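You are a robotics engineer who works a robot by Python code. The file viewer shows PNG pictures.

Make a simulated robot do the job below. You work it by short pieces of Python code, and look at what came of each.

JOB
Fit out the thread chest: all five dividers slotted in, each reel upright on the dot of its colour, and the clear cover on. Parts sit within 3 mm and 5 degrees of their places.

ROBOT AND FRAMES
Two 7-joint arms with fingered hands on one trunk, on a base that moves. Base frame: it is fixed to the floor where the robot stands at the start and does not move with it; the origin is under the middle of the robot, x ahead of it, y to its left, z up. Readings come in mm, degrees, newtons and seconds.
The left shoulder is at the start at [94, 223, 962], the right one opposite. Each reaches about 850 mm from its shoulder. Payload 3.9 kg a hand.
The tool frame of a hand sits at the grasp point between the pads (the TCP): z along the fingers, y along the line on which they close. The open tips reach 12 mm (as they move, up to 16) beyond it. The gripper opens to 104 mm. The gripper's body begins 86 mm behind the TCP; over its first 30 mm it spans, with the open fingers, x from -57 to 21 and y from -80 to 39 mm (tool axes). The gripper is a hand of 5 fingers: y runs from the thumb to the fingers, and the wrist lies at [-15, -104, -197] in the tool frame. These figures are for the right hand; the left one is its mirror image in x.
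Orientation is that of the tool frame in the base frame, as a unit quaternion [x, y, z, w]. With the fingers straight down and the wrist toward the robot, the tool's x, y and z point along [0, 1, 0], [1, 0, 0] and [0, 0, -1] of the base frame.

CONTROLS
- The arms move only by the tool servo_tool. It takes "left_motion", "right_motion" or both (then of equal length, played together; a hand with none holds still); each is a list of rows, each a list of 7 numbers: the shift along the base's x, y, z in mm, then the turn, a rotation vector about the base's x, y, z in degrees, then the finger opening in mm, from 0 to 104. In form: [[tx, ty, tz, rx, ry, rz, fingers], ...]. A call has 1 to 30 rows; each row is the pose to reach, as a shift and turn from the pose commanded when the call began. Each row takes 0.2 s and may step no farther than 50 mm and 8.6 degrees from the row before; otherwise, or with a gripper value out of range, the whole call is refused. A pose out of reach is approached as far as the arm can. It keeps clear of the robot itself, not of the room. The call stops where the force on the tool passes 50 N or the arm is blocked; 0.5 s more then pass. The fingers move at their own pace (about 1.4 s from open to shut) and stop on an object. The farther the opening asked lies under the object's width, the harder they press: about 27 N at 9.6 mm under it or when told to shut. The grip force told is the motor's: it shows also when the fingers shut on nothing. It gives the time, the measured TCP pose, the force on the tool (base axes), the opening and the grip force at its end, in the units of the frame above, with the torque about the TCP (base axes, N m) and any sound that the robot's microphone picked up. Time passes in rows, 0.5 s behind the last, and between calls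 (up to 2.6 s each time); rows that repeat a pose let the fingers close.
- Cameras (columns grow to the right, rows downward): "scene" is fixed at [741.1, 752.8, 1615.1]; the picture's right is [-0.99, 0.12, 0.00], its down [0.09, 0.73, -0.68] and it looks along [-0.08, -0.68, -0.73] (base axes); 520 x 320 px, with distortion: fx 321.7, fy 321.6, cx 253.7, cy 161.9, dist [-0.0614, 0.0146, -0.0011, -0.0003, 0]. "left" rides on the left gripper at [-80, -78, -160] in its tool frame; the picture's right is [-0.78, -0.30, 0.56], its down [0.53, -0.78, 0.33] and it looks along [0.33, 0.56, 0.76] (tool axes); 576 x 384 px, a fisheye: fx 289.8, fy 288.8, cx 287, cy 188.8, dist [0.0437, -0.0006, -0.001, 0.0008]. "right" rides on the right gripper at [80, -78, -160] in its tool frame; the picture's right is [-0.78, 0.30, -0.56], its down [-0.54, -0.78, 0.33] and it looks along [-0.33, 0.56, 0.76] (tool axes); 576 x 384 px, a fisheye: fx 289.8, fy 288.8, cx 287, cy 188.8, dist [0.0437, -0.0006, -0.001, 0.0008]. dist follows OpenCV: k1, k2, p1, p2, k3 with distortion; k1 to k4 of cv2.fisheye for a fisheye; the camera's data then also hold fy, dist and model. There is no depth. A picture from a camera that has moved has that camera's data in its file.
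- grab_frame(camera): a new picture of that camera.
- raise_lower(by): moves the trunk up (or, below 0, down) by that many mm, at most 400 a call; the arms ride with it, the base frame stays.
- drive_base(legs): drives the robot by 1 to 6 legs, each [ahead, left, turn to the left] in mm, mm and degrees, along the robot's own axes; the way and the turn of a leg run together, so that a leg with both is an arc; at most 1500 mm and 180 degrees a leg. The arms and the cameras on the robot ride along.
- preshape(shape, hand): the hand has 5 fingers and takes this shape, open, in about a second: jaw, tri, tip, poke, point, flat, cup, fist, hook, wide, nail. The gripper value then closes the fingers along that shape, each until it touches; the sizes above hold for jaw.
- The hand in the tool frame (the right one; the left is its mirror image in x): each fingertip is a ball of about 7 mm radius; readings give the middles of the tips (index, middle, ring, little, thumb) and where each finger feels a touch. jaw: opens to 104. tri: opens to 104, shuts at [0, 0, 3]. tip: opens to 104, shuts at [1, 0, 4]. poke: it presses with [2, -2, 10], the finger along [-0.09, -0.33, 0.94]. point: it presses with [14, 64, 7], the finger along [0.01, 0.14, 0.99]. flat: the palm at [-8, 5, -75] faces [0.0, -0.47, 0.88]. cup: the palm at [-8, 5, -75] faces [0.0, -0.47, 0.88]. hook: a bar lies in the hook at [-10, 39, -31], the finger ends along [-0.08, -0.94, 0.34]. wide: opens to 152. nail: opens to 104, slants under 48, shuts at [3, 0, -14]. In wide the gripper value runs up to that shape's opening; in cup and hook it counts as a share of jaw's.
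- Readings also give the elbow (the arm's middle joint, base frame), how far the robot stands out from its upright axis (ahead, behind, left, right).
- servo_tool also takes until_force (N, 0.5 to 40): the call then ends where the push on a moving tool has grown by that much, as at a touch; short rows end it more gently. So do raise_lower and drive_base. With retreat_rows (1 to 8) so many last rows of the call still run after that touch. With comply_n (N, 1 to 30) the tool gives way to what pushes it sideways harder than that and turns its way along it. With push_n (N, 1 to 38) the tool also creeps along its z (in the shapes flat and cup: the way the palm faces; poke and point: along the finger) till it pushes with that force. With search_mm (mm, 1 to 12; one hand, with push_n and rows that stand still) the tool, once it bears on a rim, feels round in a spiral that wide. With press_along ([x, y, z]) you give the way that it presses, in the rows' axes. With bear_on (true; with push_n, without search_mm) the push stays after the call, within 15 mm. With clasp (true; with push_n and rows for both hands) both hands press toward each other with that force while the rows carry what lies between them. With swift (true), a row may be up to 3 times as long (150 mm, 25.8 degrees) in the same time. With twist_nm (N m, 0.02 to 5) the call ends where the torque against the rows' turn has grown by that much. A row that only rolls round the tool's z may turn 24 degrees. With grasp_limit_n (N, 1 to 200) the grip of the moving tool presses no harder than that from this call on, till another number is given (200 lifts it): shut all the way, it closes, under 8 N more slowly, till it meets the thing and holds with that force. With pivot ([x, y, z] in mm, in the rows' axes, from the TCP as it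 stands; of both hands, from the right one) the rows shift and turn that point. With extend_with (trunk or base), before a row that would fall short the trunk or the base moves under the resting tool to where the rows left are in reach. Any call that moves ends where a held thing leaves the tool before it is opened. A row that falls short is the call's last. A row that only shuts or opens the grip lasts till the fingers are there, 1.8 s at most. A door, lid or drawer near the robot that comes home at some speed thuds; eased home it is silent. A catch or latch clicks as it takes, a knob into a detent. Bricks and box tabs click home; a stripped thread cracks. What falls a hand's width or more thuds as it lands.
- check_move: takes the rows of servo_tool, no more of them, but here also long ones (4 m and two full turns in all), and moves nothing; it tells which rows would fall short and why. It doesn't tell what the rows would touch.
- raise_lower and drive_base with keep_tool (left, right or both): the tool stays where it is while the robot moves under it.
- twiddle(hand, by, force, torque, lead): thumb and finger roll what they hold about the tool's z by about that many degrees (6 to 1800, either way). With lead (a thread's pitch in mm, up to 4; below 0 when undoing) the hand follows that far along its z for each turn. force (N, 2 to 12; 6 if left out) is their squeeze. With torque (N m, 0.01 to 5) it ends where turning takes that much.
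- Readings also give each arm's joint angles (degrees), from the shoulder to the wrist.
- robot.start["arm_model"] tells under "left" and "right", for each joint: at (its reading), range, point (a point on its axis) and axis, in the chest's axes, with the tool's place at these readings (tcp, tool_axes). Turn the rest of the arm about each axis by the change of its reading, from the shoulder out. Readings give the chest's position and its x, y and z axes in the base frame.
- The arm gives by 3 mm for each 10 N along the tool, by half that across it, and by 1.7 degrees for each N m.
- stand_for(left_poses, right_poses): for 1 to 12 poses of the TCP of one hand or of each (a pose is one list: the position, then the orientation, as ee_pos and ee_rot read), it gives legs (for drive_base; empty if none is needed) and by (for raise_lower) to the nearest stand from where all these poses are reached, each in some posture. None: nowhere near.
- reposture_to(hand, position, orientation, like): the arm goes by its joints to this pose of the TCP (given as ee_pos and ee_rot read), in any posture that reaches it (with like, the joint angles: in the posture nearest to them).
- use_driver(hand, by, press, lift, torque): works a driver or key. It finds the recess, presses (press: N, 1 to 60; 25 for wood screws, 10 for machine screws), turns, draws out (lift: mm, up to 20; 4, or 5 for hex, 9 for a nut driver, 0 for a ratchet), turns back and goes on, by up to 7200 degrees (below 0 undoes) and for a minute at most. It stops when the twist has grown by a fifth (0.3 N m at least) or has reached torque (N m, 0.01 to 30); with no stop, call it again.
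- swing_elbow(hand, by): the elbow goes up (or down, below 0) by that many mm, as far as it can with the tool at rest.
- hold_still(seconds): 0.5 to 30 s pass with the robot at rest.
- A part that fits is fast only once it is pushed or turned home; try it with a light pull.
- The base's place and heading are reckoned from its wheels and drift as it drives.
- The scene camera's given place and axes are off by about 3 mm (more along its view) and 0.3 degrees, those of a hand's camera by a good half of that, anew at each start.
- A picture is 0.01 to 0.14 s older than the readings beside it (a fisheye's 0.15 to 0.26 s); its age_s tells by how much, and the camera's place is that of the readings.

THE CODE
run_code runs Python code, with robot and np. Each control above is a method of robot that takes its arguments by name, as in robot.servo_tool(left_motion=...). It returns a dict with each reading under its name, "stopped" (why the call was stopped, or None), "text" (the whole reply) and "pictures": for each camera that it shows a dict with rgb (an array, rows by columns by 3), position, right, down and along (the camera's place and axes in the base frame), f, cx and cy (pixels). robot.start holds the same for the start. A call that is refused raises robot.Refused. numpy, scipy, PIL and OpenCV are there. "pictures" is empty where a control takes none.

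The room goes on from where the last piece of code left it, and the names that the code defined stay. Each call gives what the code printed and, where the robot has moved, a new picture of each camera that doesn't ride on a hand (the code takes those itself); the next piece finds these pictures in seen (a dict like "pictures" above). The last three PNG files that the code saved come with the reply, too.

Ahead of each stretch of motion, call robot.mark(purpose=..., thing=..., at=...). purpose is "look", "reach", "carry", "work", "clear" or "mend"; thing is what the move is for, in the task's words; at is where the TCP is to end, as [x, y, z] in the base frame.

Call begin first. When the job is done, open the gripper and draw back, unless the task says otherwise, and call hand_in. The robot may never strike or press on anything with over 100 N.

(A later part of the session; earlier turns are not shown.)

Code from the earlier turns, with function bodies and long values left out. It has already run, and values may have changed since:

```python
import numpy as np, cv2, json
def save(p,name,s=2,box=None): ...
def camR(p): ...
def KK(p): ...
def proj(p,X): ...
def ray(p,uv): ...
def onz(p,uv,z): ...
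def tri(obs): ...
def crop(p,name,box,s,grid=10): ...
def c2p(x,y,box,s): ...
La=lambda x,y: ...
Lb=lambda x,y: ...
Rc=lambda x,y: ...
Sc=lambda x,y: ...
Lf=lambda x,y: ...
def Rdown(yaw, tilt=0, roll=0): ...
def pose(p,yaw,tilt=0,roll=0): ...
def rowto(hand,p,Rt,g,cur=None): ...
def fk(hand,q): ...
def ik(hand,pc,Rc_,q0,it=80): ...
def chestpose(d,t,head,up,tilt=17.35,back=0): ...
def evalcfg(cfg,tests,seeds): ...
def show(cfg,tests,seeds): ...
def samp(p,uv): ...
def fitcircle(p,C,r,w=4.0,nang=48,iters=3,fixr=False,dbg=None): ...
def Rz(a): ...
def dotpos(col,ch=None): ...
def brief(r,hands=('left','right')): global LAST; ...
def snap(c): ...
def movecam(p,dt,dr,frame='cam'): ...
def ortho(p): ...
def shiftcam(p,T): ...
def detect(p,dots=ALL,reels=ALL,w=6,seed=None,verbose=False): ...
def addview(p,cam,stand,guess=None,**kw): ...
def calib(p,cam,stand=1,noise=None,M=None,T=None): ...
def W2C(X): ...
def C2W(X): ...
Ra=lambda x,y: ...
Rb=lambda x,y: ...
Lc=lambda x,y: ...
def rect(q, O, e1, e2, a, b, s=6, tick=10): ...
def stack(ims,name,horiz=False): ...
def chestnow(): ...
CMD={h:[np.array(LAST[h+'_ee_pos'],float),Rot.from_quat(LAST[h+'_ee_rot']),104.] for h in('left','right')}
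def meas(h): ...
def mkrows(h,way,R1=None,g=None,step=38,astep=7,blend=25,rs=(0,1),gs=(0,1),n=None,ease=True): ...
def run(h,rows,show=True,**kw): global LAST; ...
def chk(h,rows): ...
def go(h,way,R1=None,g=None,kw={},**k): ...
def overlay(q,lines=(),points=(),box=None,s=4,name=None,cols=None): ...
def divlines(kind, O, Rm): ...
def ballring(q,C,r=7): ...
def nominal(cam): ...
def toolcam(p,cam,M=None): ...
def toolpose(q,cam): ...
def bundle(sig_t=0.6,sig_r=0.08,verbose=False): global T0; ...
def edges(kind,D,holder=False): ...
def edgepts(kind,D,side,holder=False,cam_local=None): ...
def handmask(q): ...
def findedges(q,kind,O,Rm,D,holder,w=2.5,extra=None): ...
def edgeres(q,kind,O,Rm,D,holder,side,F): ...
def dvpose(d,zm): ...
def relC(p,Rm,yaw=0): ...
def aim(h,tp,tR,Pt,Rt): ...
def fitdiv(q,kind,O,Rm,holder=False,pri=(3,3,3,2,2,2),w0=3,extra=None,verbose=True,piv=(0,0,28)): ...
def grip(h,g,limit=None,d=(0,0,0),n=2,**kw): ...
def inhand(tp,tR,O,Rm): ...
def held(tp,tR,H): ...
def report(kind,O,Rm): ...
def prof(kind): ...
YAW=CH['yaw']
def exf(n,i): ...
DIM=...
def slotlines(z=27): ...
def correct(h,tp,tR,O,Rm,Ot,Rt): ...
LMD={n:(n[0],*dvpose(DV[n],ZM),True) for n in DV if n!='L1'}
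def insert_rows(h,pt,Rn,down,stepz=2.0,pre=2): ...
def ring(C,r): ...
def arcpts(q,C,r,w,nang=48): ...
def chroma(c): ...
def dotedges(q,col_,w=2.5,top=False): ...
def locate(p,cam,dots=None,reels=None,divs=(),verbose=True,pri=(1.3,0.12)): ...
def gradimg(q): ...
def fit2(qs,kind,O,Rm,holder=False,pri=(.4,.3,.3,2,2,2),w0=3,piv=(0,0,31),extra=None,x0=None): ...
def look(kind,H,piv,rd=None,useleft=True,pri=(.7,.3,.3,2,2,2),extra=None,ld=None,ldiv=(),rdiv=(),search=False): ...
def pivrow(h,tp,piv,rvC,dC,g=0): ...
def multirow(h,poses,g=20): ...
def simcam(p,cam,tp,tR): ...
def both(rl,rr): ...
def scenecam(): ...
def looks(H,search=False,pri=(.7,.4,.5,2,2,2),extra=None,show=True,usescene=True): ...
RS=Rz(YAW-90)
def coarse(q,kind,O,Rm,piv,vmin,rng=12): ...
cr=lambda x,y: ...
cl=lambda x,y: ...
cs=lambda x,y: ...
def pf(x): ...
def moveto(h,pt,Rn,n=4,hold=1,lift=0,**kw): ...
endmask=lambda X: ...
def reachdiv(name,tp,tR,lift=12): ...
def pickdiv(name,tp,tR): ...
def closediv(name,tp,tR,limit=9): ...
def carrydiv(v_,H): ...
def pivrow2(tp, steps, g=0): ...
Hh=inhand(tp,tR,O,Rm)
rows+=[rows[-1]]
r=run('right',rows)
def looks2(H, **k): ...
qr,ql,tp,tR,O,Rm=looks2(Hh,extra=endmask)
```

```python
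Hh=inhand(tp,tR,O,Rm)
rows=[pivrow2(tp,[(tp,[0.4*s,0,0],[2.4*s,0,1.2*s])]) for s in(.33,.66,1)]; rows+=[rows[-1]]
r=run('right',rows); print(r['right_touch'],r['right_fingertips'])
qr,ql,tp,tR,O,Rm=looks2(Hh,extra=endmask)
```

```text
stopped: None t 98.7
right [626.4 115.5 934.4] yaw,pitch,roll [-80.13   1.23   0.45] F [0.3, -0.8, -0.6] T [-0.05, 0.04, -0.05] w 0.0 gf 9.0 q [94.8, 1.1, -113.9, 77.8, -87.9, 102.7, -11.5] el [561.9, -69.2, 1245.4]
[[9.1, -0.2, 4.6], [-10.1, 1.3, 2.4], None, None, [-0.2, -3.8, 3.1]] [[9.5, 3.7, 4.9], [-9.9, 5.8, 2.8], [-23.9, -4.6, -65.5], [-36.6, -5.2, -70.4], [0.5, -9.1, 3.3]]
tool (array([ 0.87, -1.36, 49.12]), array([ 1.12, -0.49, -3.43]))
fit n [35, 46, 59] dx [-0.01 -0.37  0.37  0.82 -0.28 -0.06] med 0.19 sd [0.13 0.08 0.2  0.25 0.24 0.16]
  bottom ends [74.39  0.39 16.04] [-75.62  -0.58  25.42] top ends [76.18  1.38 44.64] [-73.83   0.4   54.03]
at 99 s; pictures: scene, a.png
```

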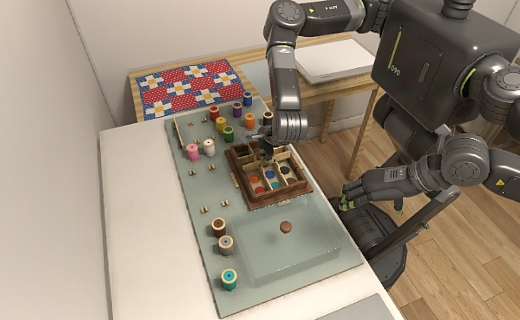

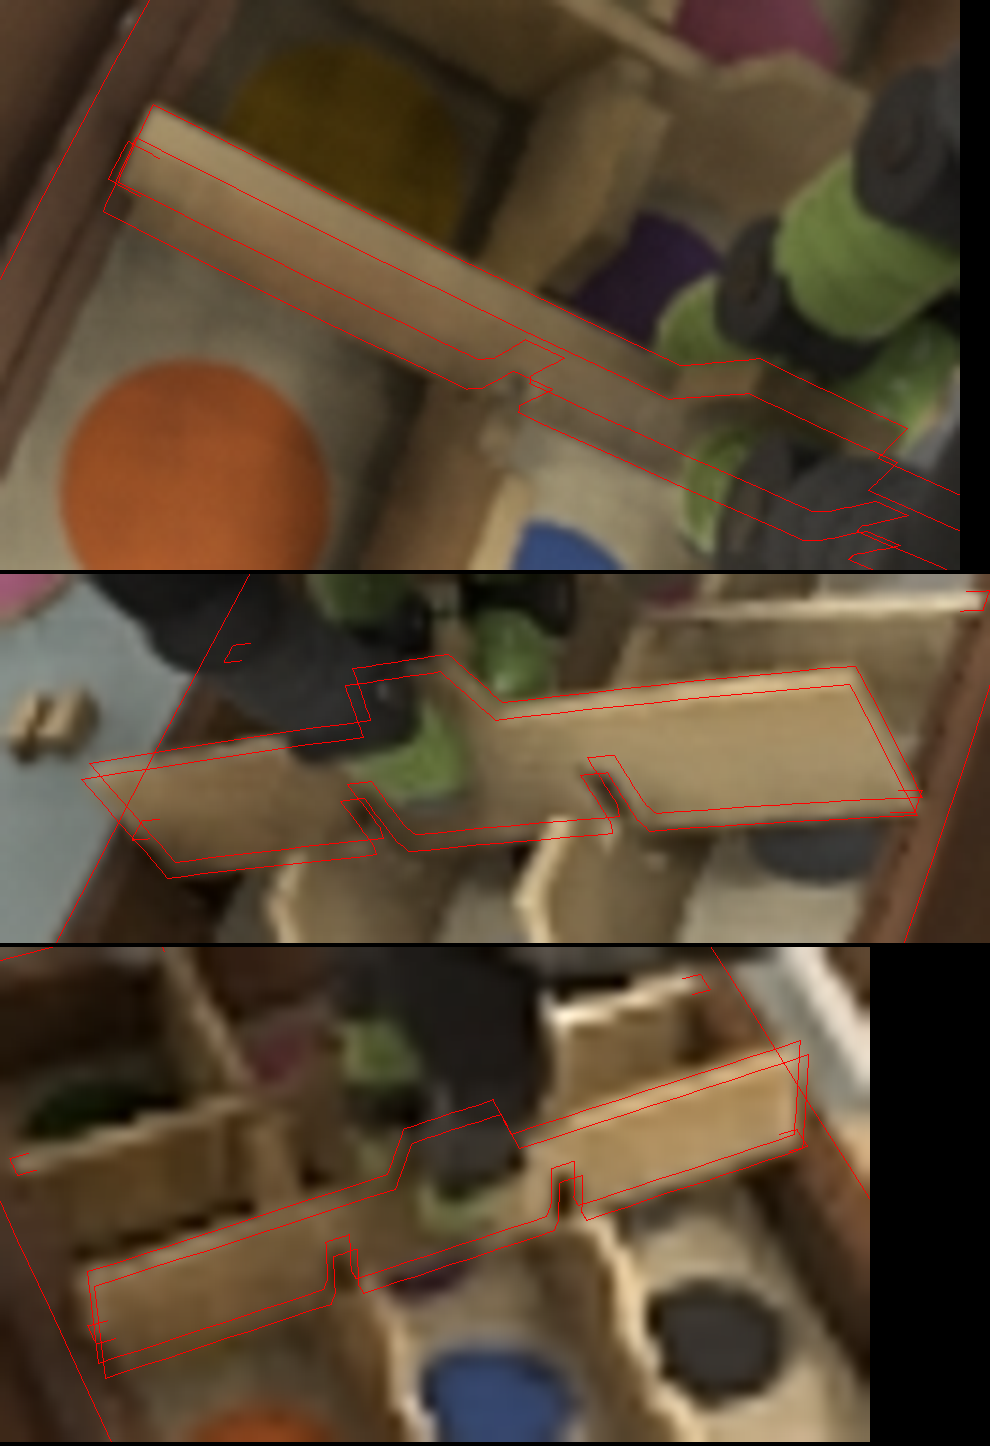

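```python
Hh=inhand(tp,tR,O,Rm)
rows=[pivrow2(tp,[(C2W([60,0,49]),[0,-1.6*s,0.8*s],[0.3*s,0,0])]) for s in np.arange(1,7)/6]; rows+=[rows[-1]]
r=run('right',rows); print(r['right_touch'],r['right_fingertips'])
qr,ql,tp,tR,O,Rm=looks2(Hh,extra=endmask)
```

```text
stopped: None t 100.2
right [625.7 115.1 933.5] yaw,pitch,roll [-79.41   1.29   2.19] F [-1.6, -1.3, -0.3] T [-0.01, 0.03, -0.06] w 0.0 gf 9.4 q [95.1, 1.4, -114.3, 79.5, -89.2, 101.9, -10.0] el [562.2, -72.8, 1245.3]
[[7.6, -0.1, 5.6], [-9.1, 0.3, 3.5], None, None, [-1.2, -4.4, 2.8]] [[8.0, 3.2, 5.2], [-7.8, 5.4, 3.1], [-23.9, -4.6, -65.5], [-36.6, -5.2, -70.4], [-0.6, -8.9, 3.2]]
tool (array([ 2.54, -1.99, 49.03]), array([ 1.42, -2.09, -3.13]))
fit n [38, 49, 58] dx [-0.19 -0.52  0.15 -1.44  0.49 -0.36] med 0.13 sd [0.14 0.09 0.18 0.23 0.24 0.17]
  bottom ends [75.64  0.17 16.35] [-74.4   -0.53  25.25] top ends [77.34  0.79 44.97] [-72.7    0.09  53.87]
at 100 s; pictures: scene, a.png
```

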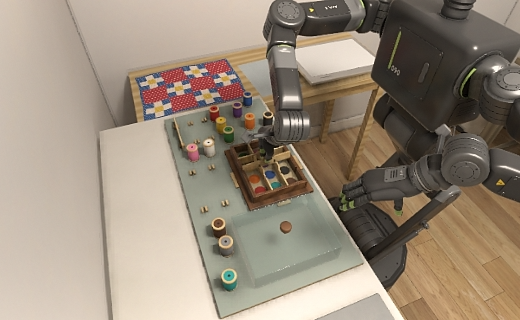

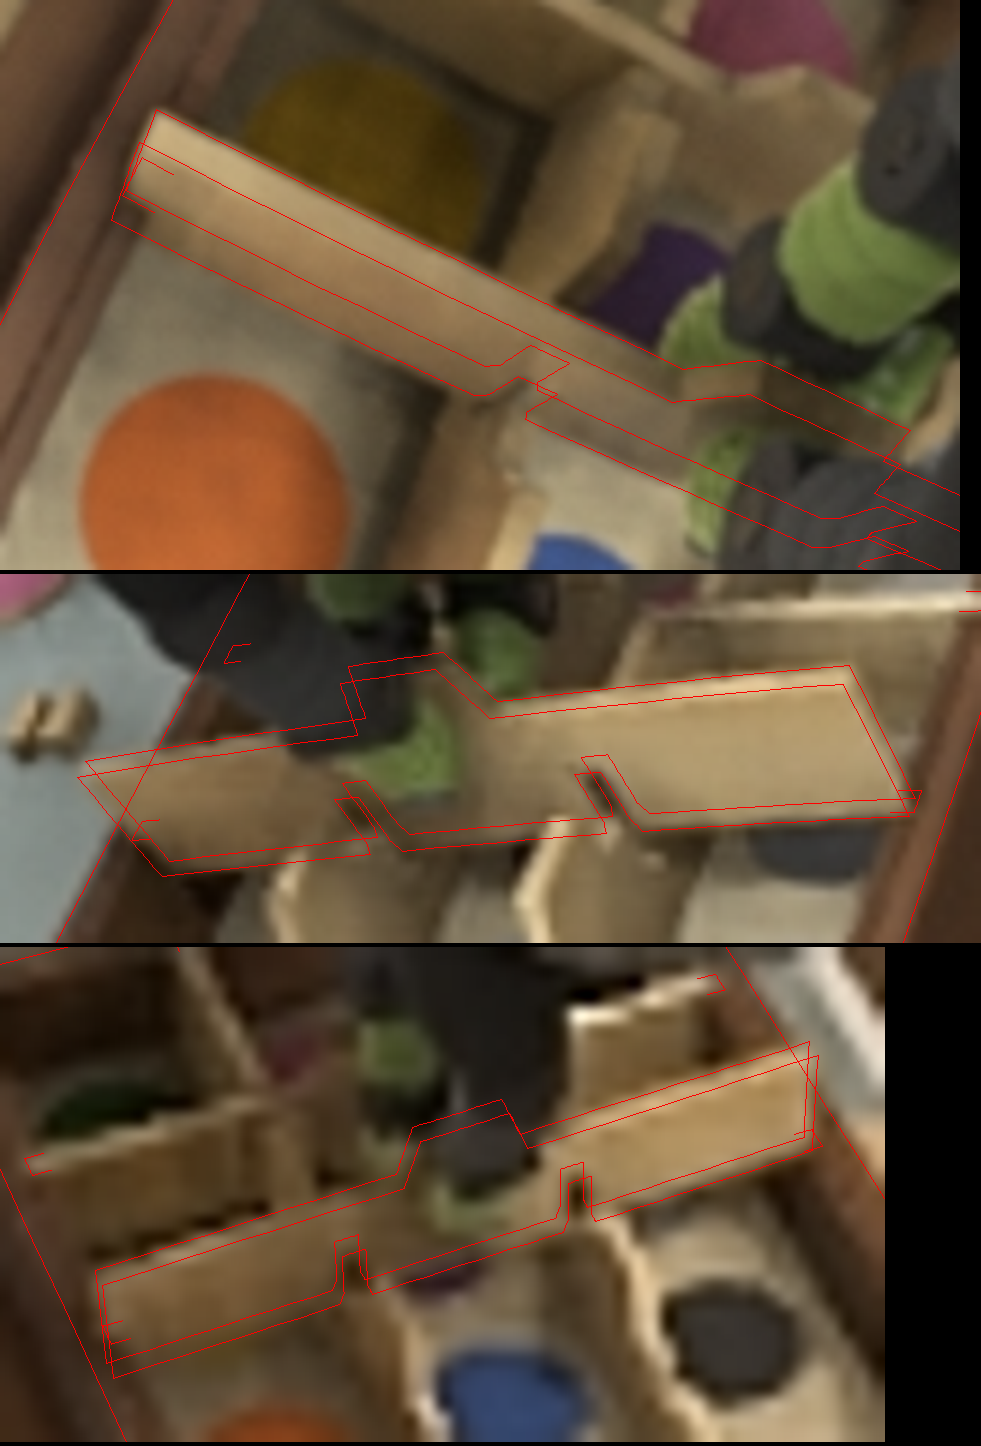

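```python
Hh=inhand(tp,tR,O,Rm)
rows=[pivrow2(tp,[(C2W([0,0,49]),[0,0,-2.0*s],[-0.9*s,0.3*s,0]),(C2W([40,0,49]),[0,-1.2*s,0],[0,0,0])]) for s in np.arange(1,7)/6]; rows+=[rows[-1]]
r=run('right',rows); print(r['right_touch'],r['right_fingertips'])
qr,ql,tp,tR,O,Rm=looks2(Hh,extra=endmask)
```

```text
stopped: None t 101.8
right [627.1 114.7 931.4] yaw,pitch,roll [-81.24   1.58   3.34] F [-0.9, -0.5, 0.4] T [0.0, -0.02, 0.01] w 1.9 gf 8.7 q [95.0, 1.6, -114.2, 79.8, -89.0, 101.8, -7.4] el [562.8, -76.1, 1245.0]
[[9.1, 2.3, 3.9], [-9.4, 2.3, 3.7], None, None, [0.6, -2.2, 2.1]] [[8.5, 6.1, 4.5], [-9.2, 6.8, 3.4], [-23.9, -4.6, -65.5], [-36.6, -5.2, -70.4], [-0.9, -8.2, 2.6]]
tool (array([ 1.82, -2.78, 47.8 ]), array([ 1.59, -3.55, -4.35]))
fit n [40, 50, 63] dx [1.4  0.51 0.26 2.37 4.44 1.28] med 0.17 sd [0.12 0.22 0.18 0.22 0.21 0.16]
  bottom ends [77.48  0.25 20.43] [-72.82  -0.46  19.24] top ends [77.26 -1.44 49.06] [-73.04  -2.16  47.86]
at 102 s; pictures: scene, a.png
```

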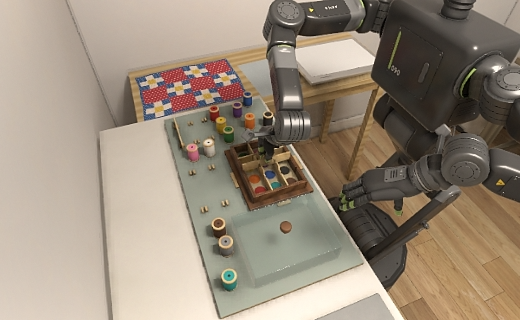

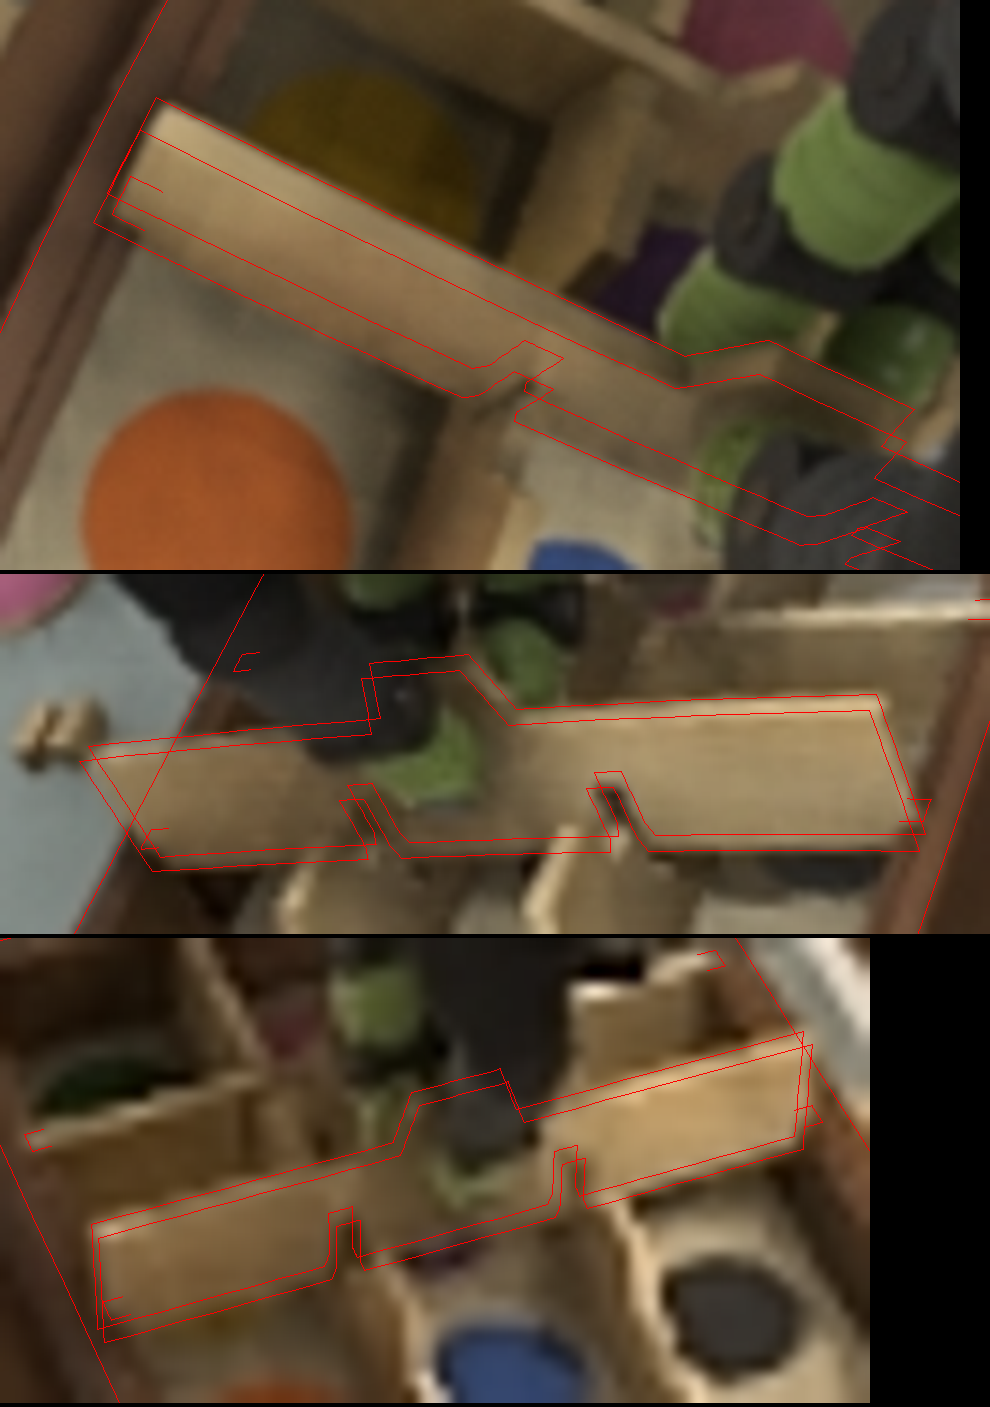

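```python
Hh=inhand(tp,tR,O,Rm)
rows=[pivrow2(tp,[(C2W([0,0,22]),[-2.0*s,0.3*s,0],[-1.1*s,0.2*s,-z])]) for s,z in zip([.5,1,1,1,1,1,1,1,1,1,1],[1,3,5.5,8,10.5,13,15.5,18,20.5,22.5,24.5])]
r=run('right',rows,until_force=4.5); print(r['right_touch'],r['right_fingertips'])
pr=snap('right'); qr=locate(pr,'right'); tp,tR=toolpose(qr,'right'); print(relC(tp,tR,-90)); report('S',*held(tp,tR,Hh))
pl=snap('left'); ql=locate(pl,'left',divs=['P1','P2'],verbose=False)
stack([overlay(qr,slotlines(),box=(100,150,400,330),s=4),overlay(ql,slotlines(),box=(300,0,440,80),s=8)],'a.png')
```

```text
stopped: stopped in row 11 (right hand): the force on the tool changed by as much as was asked; the commanded pose now lies on the row's line, as far along as the tool got t 104.6
right [624.7 115.7 911.9] yaw,pitch,roll [-81.29  -0.37   3.3 ] F [-0.7, 0.7, -0.1] T [-0.02, 0.02, 0.01] w 0.0 gf 9.1 q [92.7, -0.5, -115.9, 77.3, -90.2, 101.7, -7.4] el [558.5, -64.4, 1231.5]
[[8.5, 0.1, 5.1], [-10.0, 2.1, 3.7], None, None, [1.0, -3.0, 2.8]] [[8.5, 4.8, 5.0], [-9.1, 6.6, 2.5], [-23.9, -4.6, -65.5], [-36.6, -5.2, -70.4], [0.4, -8.3, 3.5]]
locate black:18 brown:19 blue:25 teal:33 green:16 orange:23 red:36 r_white:39 r_black:22 r_purple:41 r_green:48 r_yellow:32 r_orange:48 [ 2.3   0.76  0.37  0.01 -0.16 -0.2   0.27  0.16] med 0.62 sd [0.09 0.11 0.06 0.02 0.02 0.01]
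(array([ 0.44, -1.79, 27.01]), array([-0.43, -3.38, -4.66]))
  bottom ends [75.99 -0.21 -0.77] [-74.31   0.02  -1.29] top ends [75.89 -0.9  27.9 ] [-74.41  -0.67  27.38]
at 105 s; pictures: scene, a.png
```

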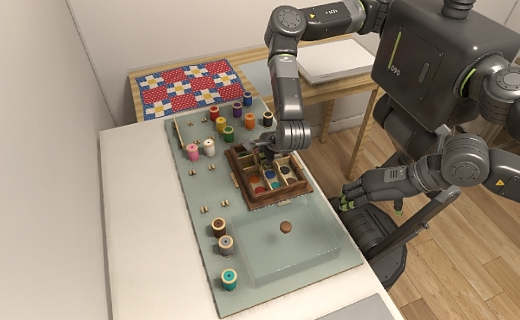

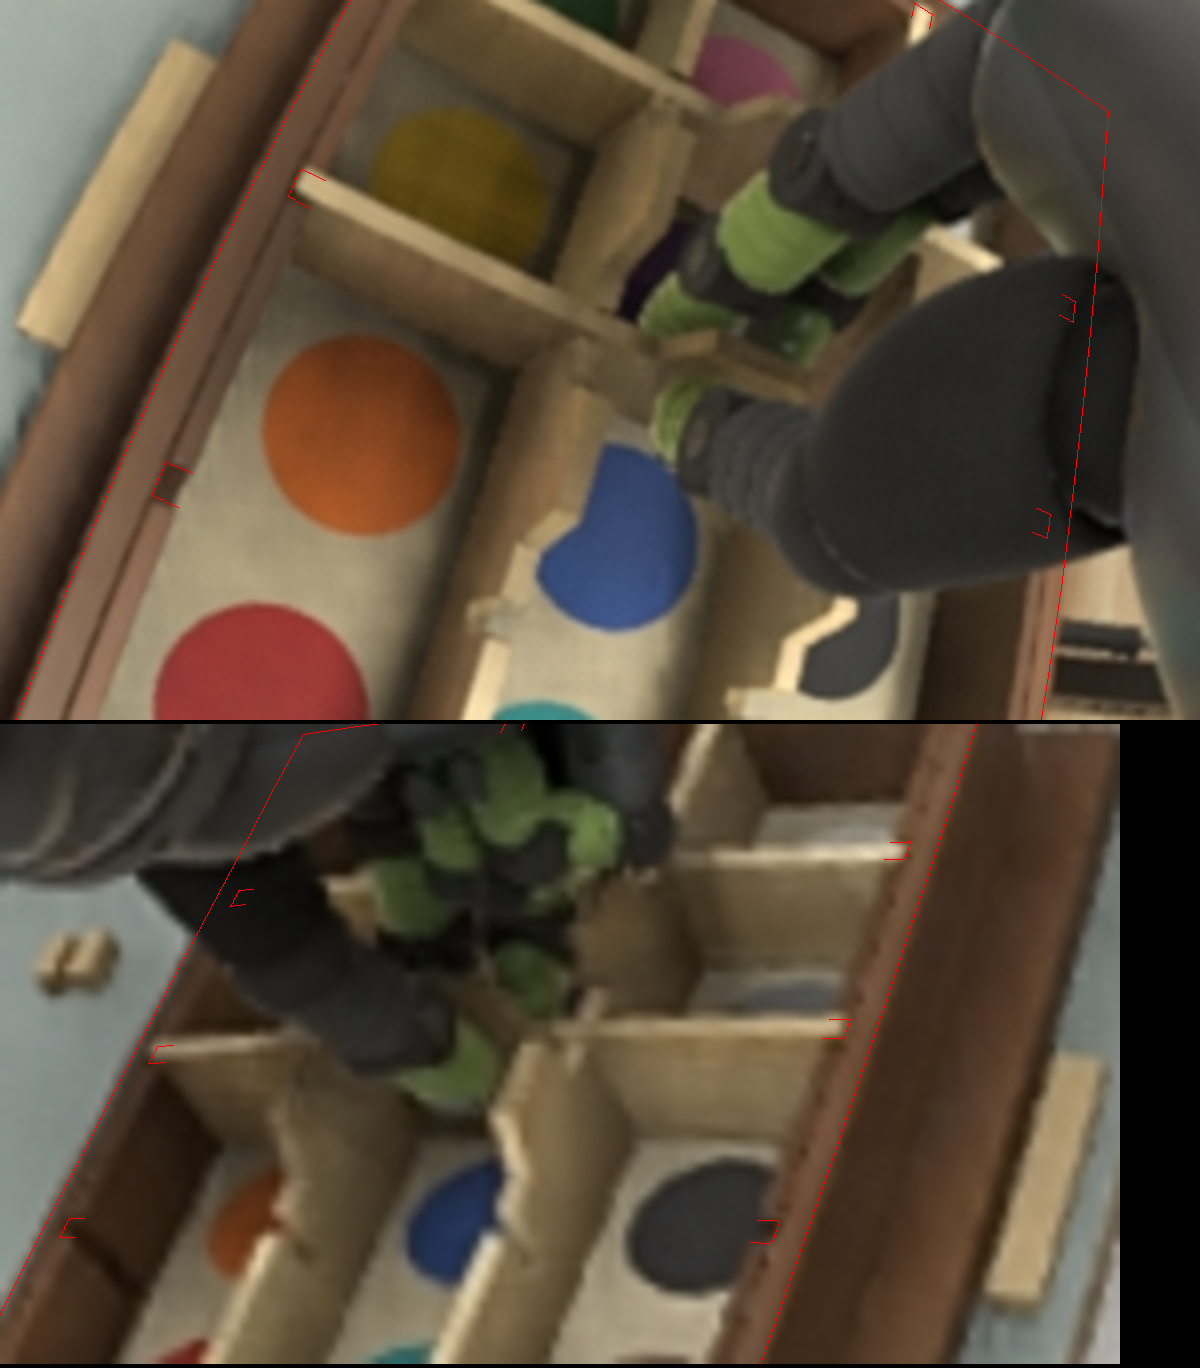

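```python
import inspect
robot.mark(purpose='clear',thing='short divider',at=(CMD['right'][0]+[0,0,45]).tolist())
rows=[[0,0,0,0,0,0,16],[0,0,4,0,0,0,17],[0,0,14,0,0,0,18],[0,0,30,0,0,0,18],[0,0,45,0,0,0,18]]
r=run('right',rows)
LMD['Q2']=('S',C2W([0,0,-1.4]),RS,False)
pr=snap('right'); q=locate(pr,'right'); tp,tR=toolpose(q,'right'); print(relC(tp,tR,-90))
L=divlines('S',LMD['Q2'][1],RS)+divlines('S',LMD['Q1'][1],RS)
overlay(q,L,box=(100,100,400,330),s=4,name='a.png')
save(snap('left'),'l.png',2)
```

```text
stopped: None t 107.2
right [623.6 116.9 958.3] yaw,pitch,roll [-81.4   -0.26   3.43] F [0.4, -0.1, 0.3] T [0.0, -0.01, 0.05] w 18.4 gf 0.0 q [97.3, 0.7, -113.0, 79.7, -87.2, 105.3, -7.7] el [559.3, -70.7, 1257.8]
locate black:19 brown:25 blue:35 teal:38 orange:29 red:27 r_white:43 r_black:28 r_pink:48 r_purple:48 r_green:48 r_yellow:28 r_orange:48 r_red:48 [-0.02 -0.8   0.33  0.1  -0.2  -0.1   0.22  0.11] med 0.53 sd [0.09 0.11 0.05 0.02 0.02 0.01]
(array([-0.25,  0.08, 72.04]), array([-0.37, -3.38, -4.74]))
at 107 s; pictures: scene, a.png, l.png
```

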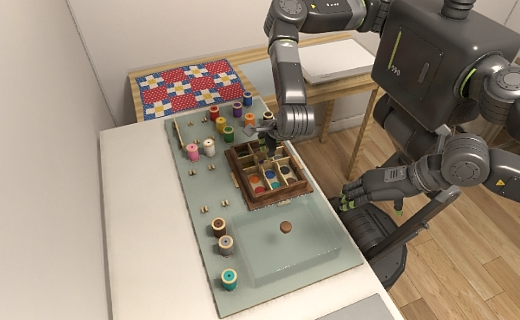

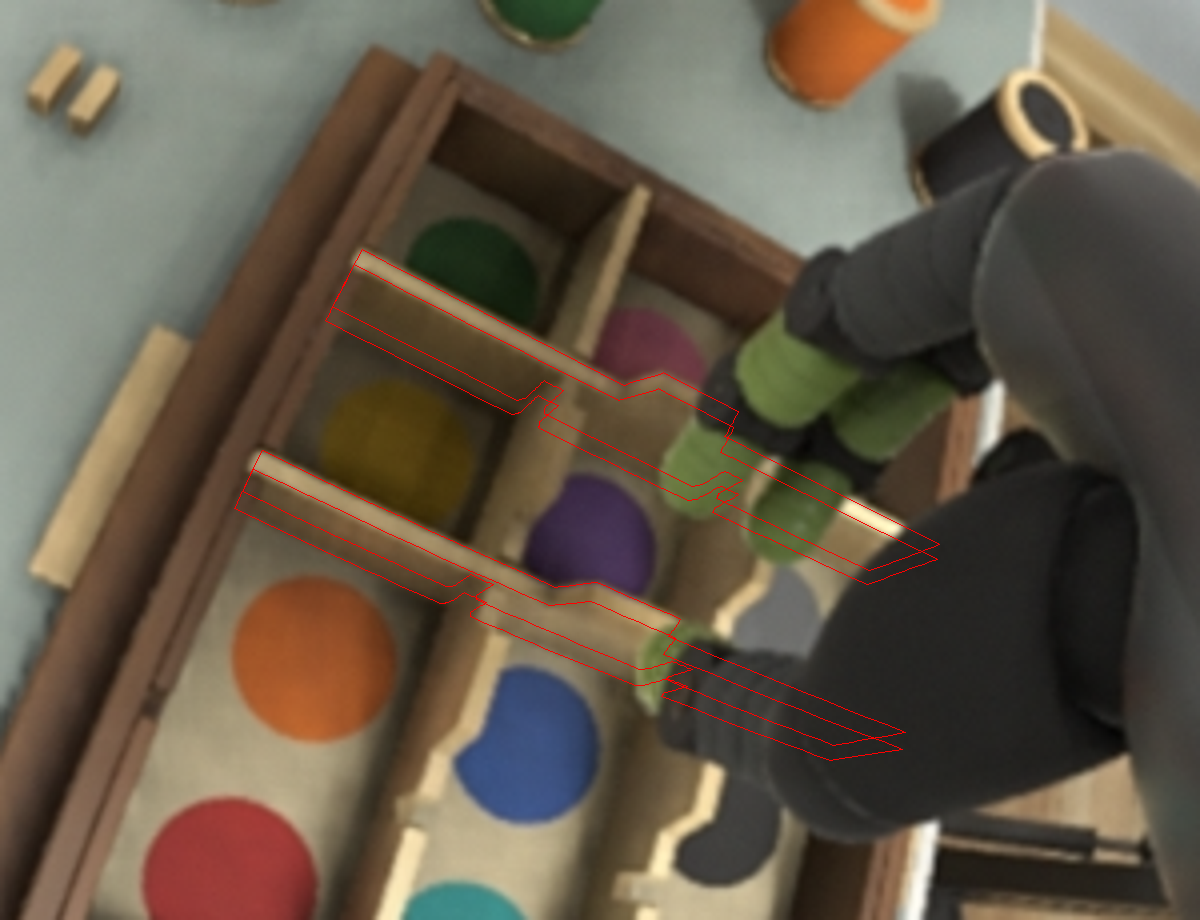

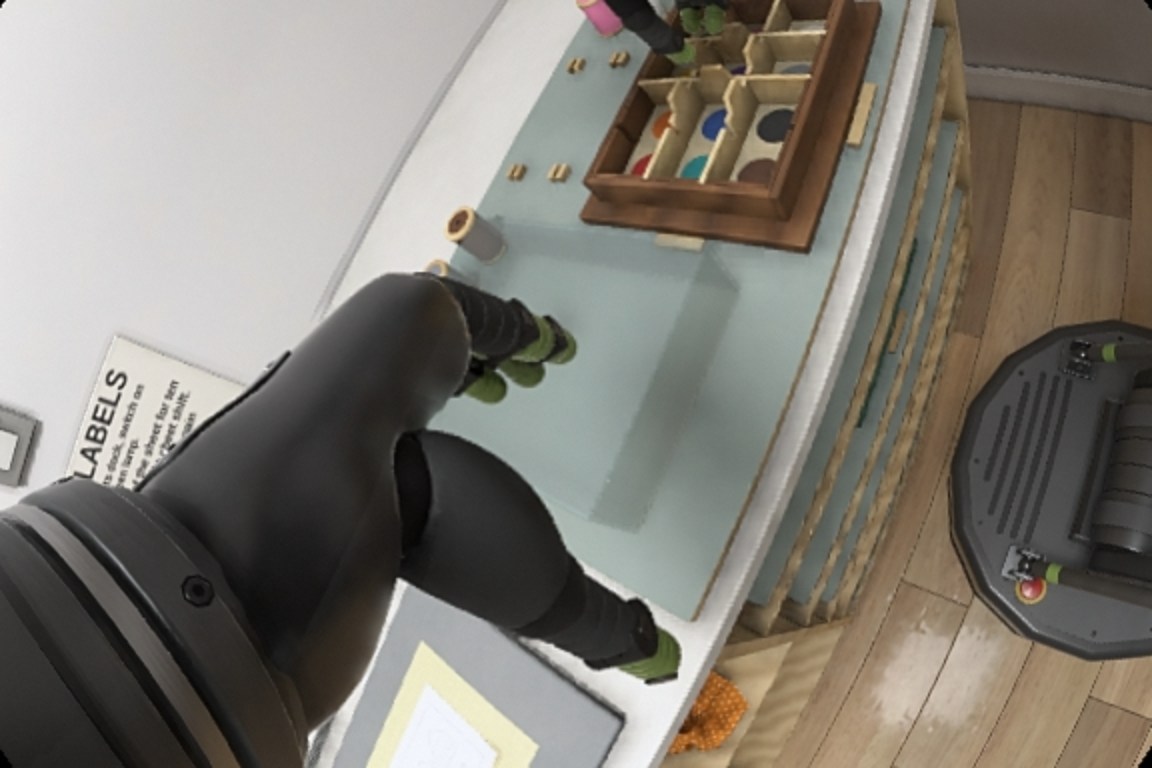

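```python
out=reachdiv('S3',tp,tR)
if out:
    q,tp,tR=out
    overlay(q,divlines('S',LMD['S3'][1],LMD['S3'][2]),box=(100,100,420,330),s=4,name='a.png')
```

```text
19 every row is in reach
stopped: None t 111.4
right [897.9 -77.5 928.7] yaw,pitch,roll [13.4  -0.23 -0.11] F [0.2, 0.4, 0.6] T [-0.01, 0.01, 0.0] w 18.4 gf 0.1 q [93.7, 35.2, -119.0, 60.8, -97.2, 34.9, -142.5] el [556.5, -263.0, 1233.6]
locate r_white:48 r_pink:48 [-0.24  0.69  0.61  0.02  0.13 -0.09  0.    0.45] med 0.19 sd [0.51 0.39 0.37 0.1  0.19 0.1 ]
tool (array([ 223.99, -251.9 ,   43.12]), array([-0.17, -0.41, -0.08])) reading (array([ 223.33, -252.68,   43.86]), array([-0.11, -0.23, -0.07]))
at 111 s; pictures: scene, a.png
```

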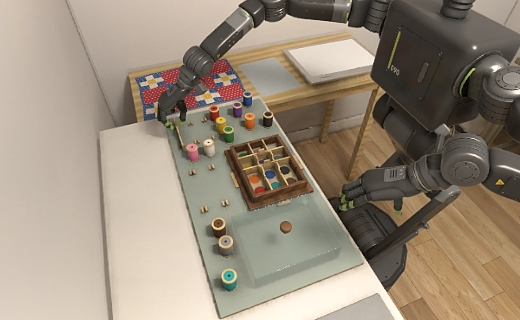

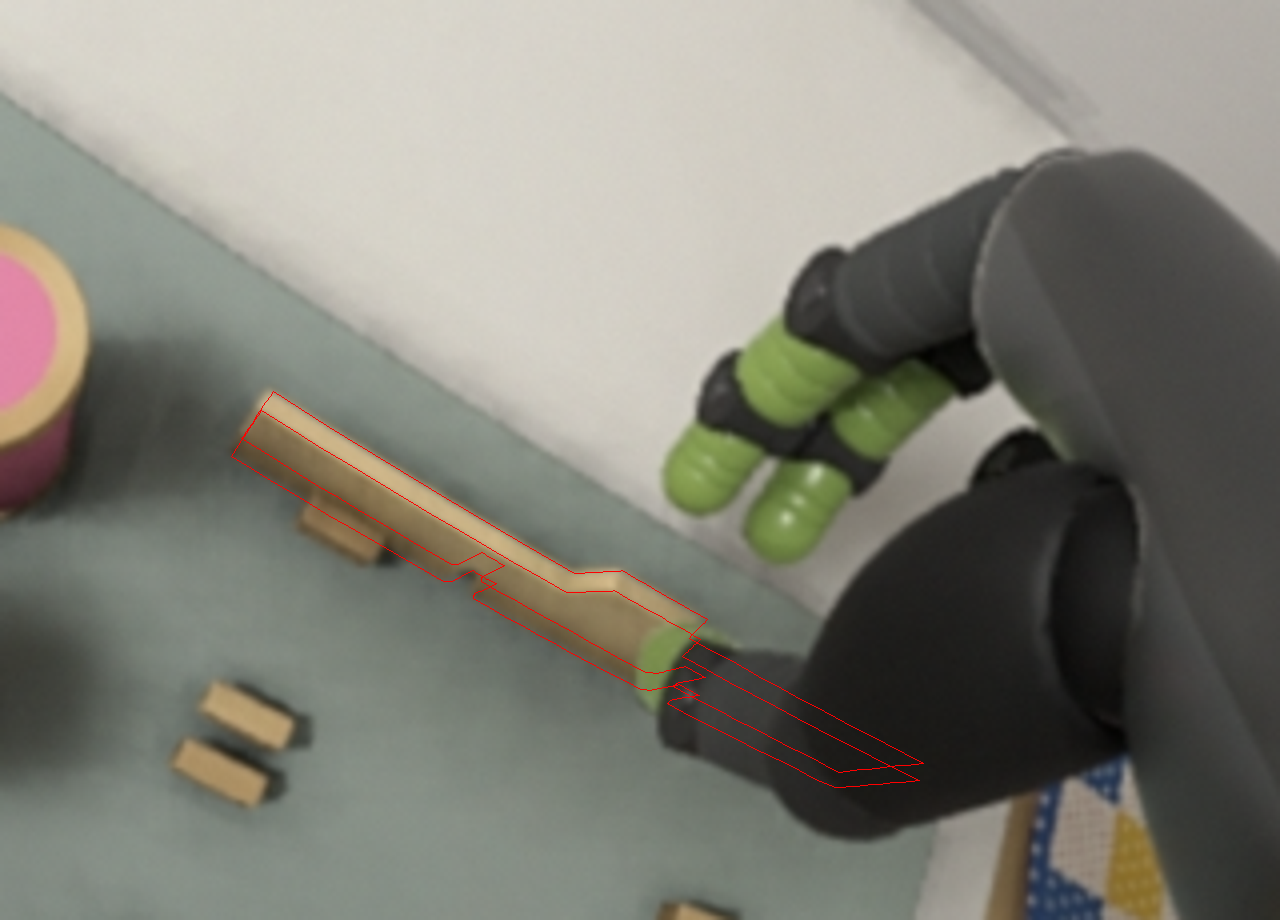

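```python
q,tp,tR=pickdiv('S3',tp,tR)
overlay(q,divlines('S',LMD['S3'][1],LMD['S3'][2]),box=(100,100,420,330),s=4,name='a.png')
```

```text
stopped: None t 112.8
right [893.6 -76.2 902. ] yaw,pitch,roll [13.23  0.41 -0.03] F [-0.3, -0.1, 0.2] T [0.0, 0.01, -0.01] w 15.0 gf 0.1 q [91.3, 33.8, -121.0, 59.0, -96.7, 32.0, -141.7] el [560.9, -257.2, 1226.0]
locate r_white:48 r_pink:48 [-1.75 -0.54  0.79  0.06  0.19 -0.11  0.    0.45] med 0.2 sd [0.65 0.39 0.41 0.11 0.28 0.11]
tool (array([ 220.31, -250.49,   15.07]), array([-0.06,  0.13, -0.14])) reading (array([ 219.45, -250.42,   17.16]), array([-0.03,  0.41, -0.23]))
at 113 s; pictures: scene, r.png, a.png
```

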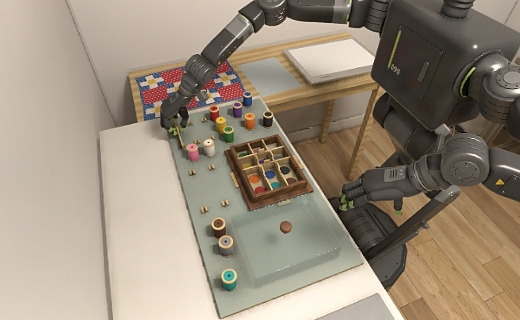

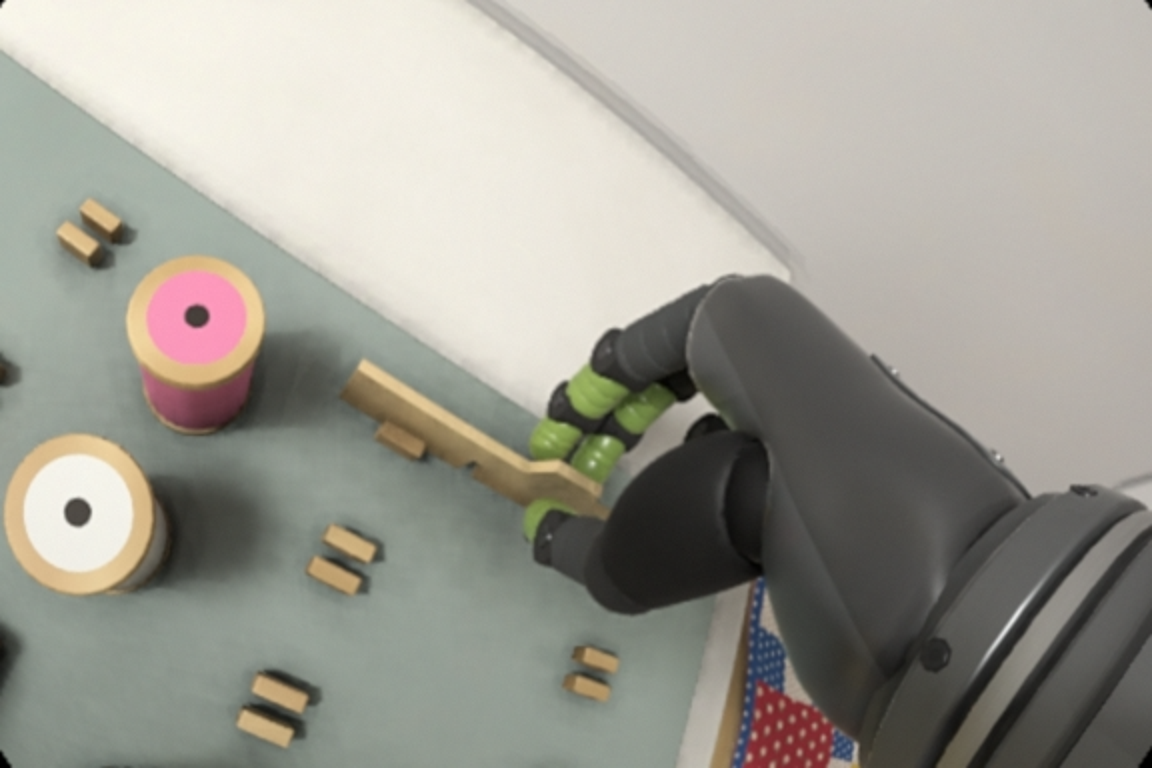

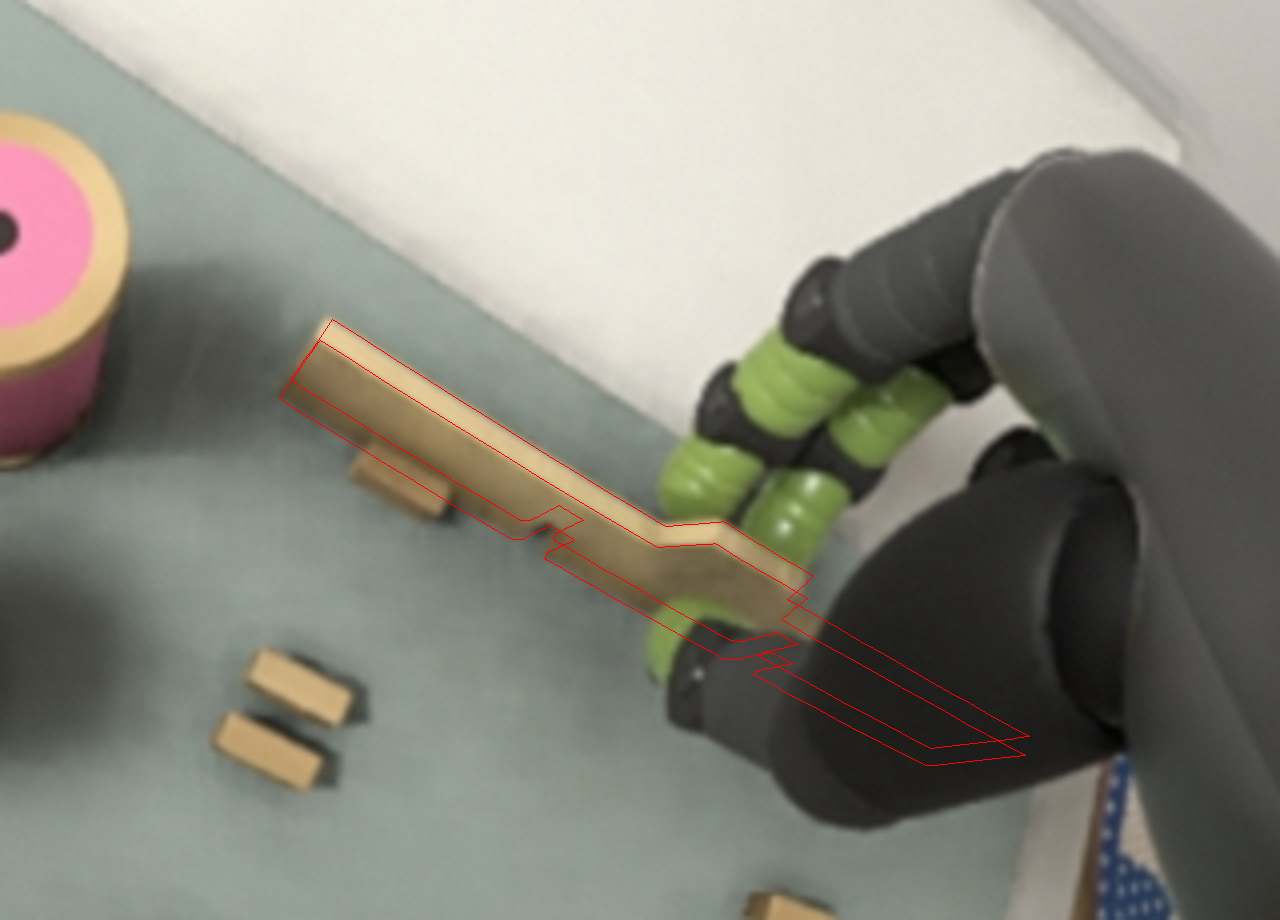

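```python
r,H_g=closediv('S3',tp,tR)
save(snap('right'),'r.png',4,box=(150,150,380,320))
```

```text
stopped: None t 115.2
right [893.7 -76.4 901.8] yaw,pitch,roll [13.23  0.41 -0.03] F [1.3, 0.1, -0.1] T [0.0, -0.05, 0.04] w 1.2 gf 9.4 q [91.3, 33.9, -121.0, 59.0, -96.8, 32.0, -141.6] el [560.9, -257.2, 1226.0]
[[9.3, 0.8, 3.6], [-9.2, 0.8, 3.9], None, None, [0.4, -3.8, 1.2]] [[9.1, 5.7, 4.1], [-9.0, 6.3, 3.8], [-24.9, -5.4, -65.2], [-37.5, -6.3, -69.3], [0.4, -7.9, 2.3]]
locate r_white:48 r_pink:48 [-1.44 -0.38  1.07  0.02  0.01  0.01  0.    0.44] med 0.12 sd [0.29 0.3  0.25 0.09 0.12 0.1 ]
tool (array([ 220.22, -250.73,   14.46]), array([ 0.12,  0.18, -0.2 ])) reading (array([ 219.5 , -250.64,   16.96]), array([-0.03,  0.41, -0.23]))
in hand [ 0.28  0.09 27.12]
at 115 s; pictures: scene, r.png
```

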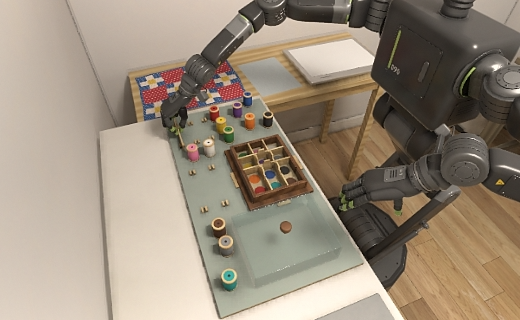

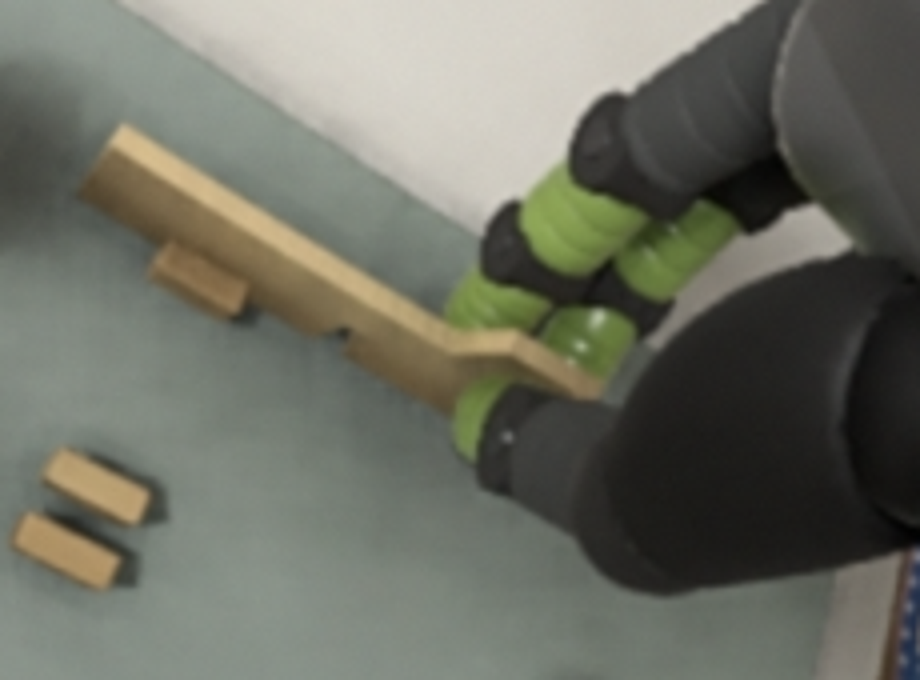

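```python
def carrydiv2(v_,H,yaw=-95):
    p0=CMD['right'][0]; Rt=Rdown(YAW+yaw)
    T=C2W([0,v_,32.5])-Rt.apply(H[0])
    robot.mark(purpose='carry',thing='short divider',at=(T-[0,0,34]).tolist())
    rows=mkrows('right',[p0+[0,0,78],T+[0,0,32],T],Rt,step=30,astep=7.5,blend=22,rs=(.13,.88))
    rows=[[0,0,3.,0,0,0,0],[0,0,8.,0,0,0,0]]+[x for x in rows if np.linalg.norm(x[:3])>12]; rows+=[rows[-1]]
    t=chk('right',rows); print(len(rows),t)
    if 'every row' in t: return run('right',rows)
r=carrydiv2(48,H_g)
if r:
    print(r['right_touch'],r['right_fingertips'])
    H_g=(H_g[0],Rdown(0).inv().as_matrix())
    qr,ql,tp,tR,O,Rm=looks(H_g,search=True,pri=(1,.7,.7,3,3,3))
```

```text
21 every row is in reach
stopped: None t 119.6
right [611.8 163.2 944.7] yaw,pitch,roll [-81.62  -0.47   0.08] F [0.2, -0.1, 0.3] T [0.0, 0.0, 0.01] w 1.2 gf 9.4 q [87.6, -6.0, -102.7, 67.1, -95.5, 114.0, -12.1] el [543.6, -30.3, 1207.1]
[[9.3, 0.7, 4.0], [-8.7, 1.4, 3.9], None, None, [0.3, -3.2, 3.6]] [[9.1, 5.7, 4.1], [-9.0, 6.3, 3.8], [-24.7, -5.1, -65.2], [-36.6, -5.4, -70.9], [0.4, -7.9, 2.3]]
locate brown:27 teal:35 green:12 r_white:43 r_black:25 r_purple:23 r_green:36 r_yellow:21 r_orange:33 r_red:11 [ 1.95 -1.65 -2.05 -0.11 -0.21 -0.12  0.29  0.19] med 0.58 sd [0.13 0.19 0.11 0.03 0.02 0.01]
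locate white:11 grey:11 black:14 brown:17 r_grey:19 r_brown:48 [ 3.67  0.8  -1.21  0.02 -0.34 -0.08  0.11  0.11] med 0.45 sd [0.86 0.35 0.27 0.05 0.09 0.05]
tool (array([ 0.49, 46.99, 62.41]), array([-0.23, -0.18, -5.07]))
 if unmoved in hand:  bottom ends [75.7  40.12 35.54] [-74.02  53.41  35.05] top ends [75.62 40.24 64.21] [-74.1   53.53  63.73]
coarse [3.72 1.5  0.   2.  ]
fit n [40] dx [-1.61  0.77 -0.3   1.62 -0.76  0.54] med 0.05 sd [0.29 0.13 0.61 0.97 0.18 0.48]
  bottom ends [77.47 41.9  37.37] [-72.29  53.73  32.64] top ends [76.61 42.47 66.03] [-73.15  54.3   61.3 ]
fit n [37, 44, 58] dx [-0.58  0.76 -2.87  1.08 -0.39  0.1 ] med 0.16 sd [0.17 0.21 0.28 0.21 0.16 0.13]
  bottom ends [77.07 40.5  34.08] [-72.64  53.5   30.77] top ends [76.47 40.86 62.75] [-73.24  53.86  59.44]
at 120 s; pictures: scene, a.png, b.png
```

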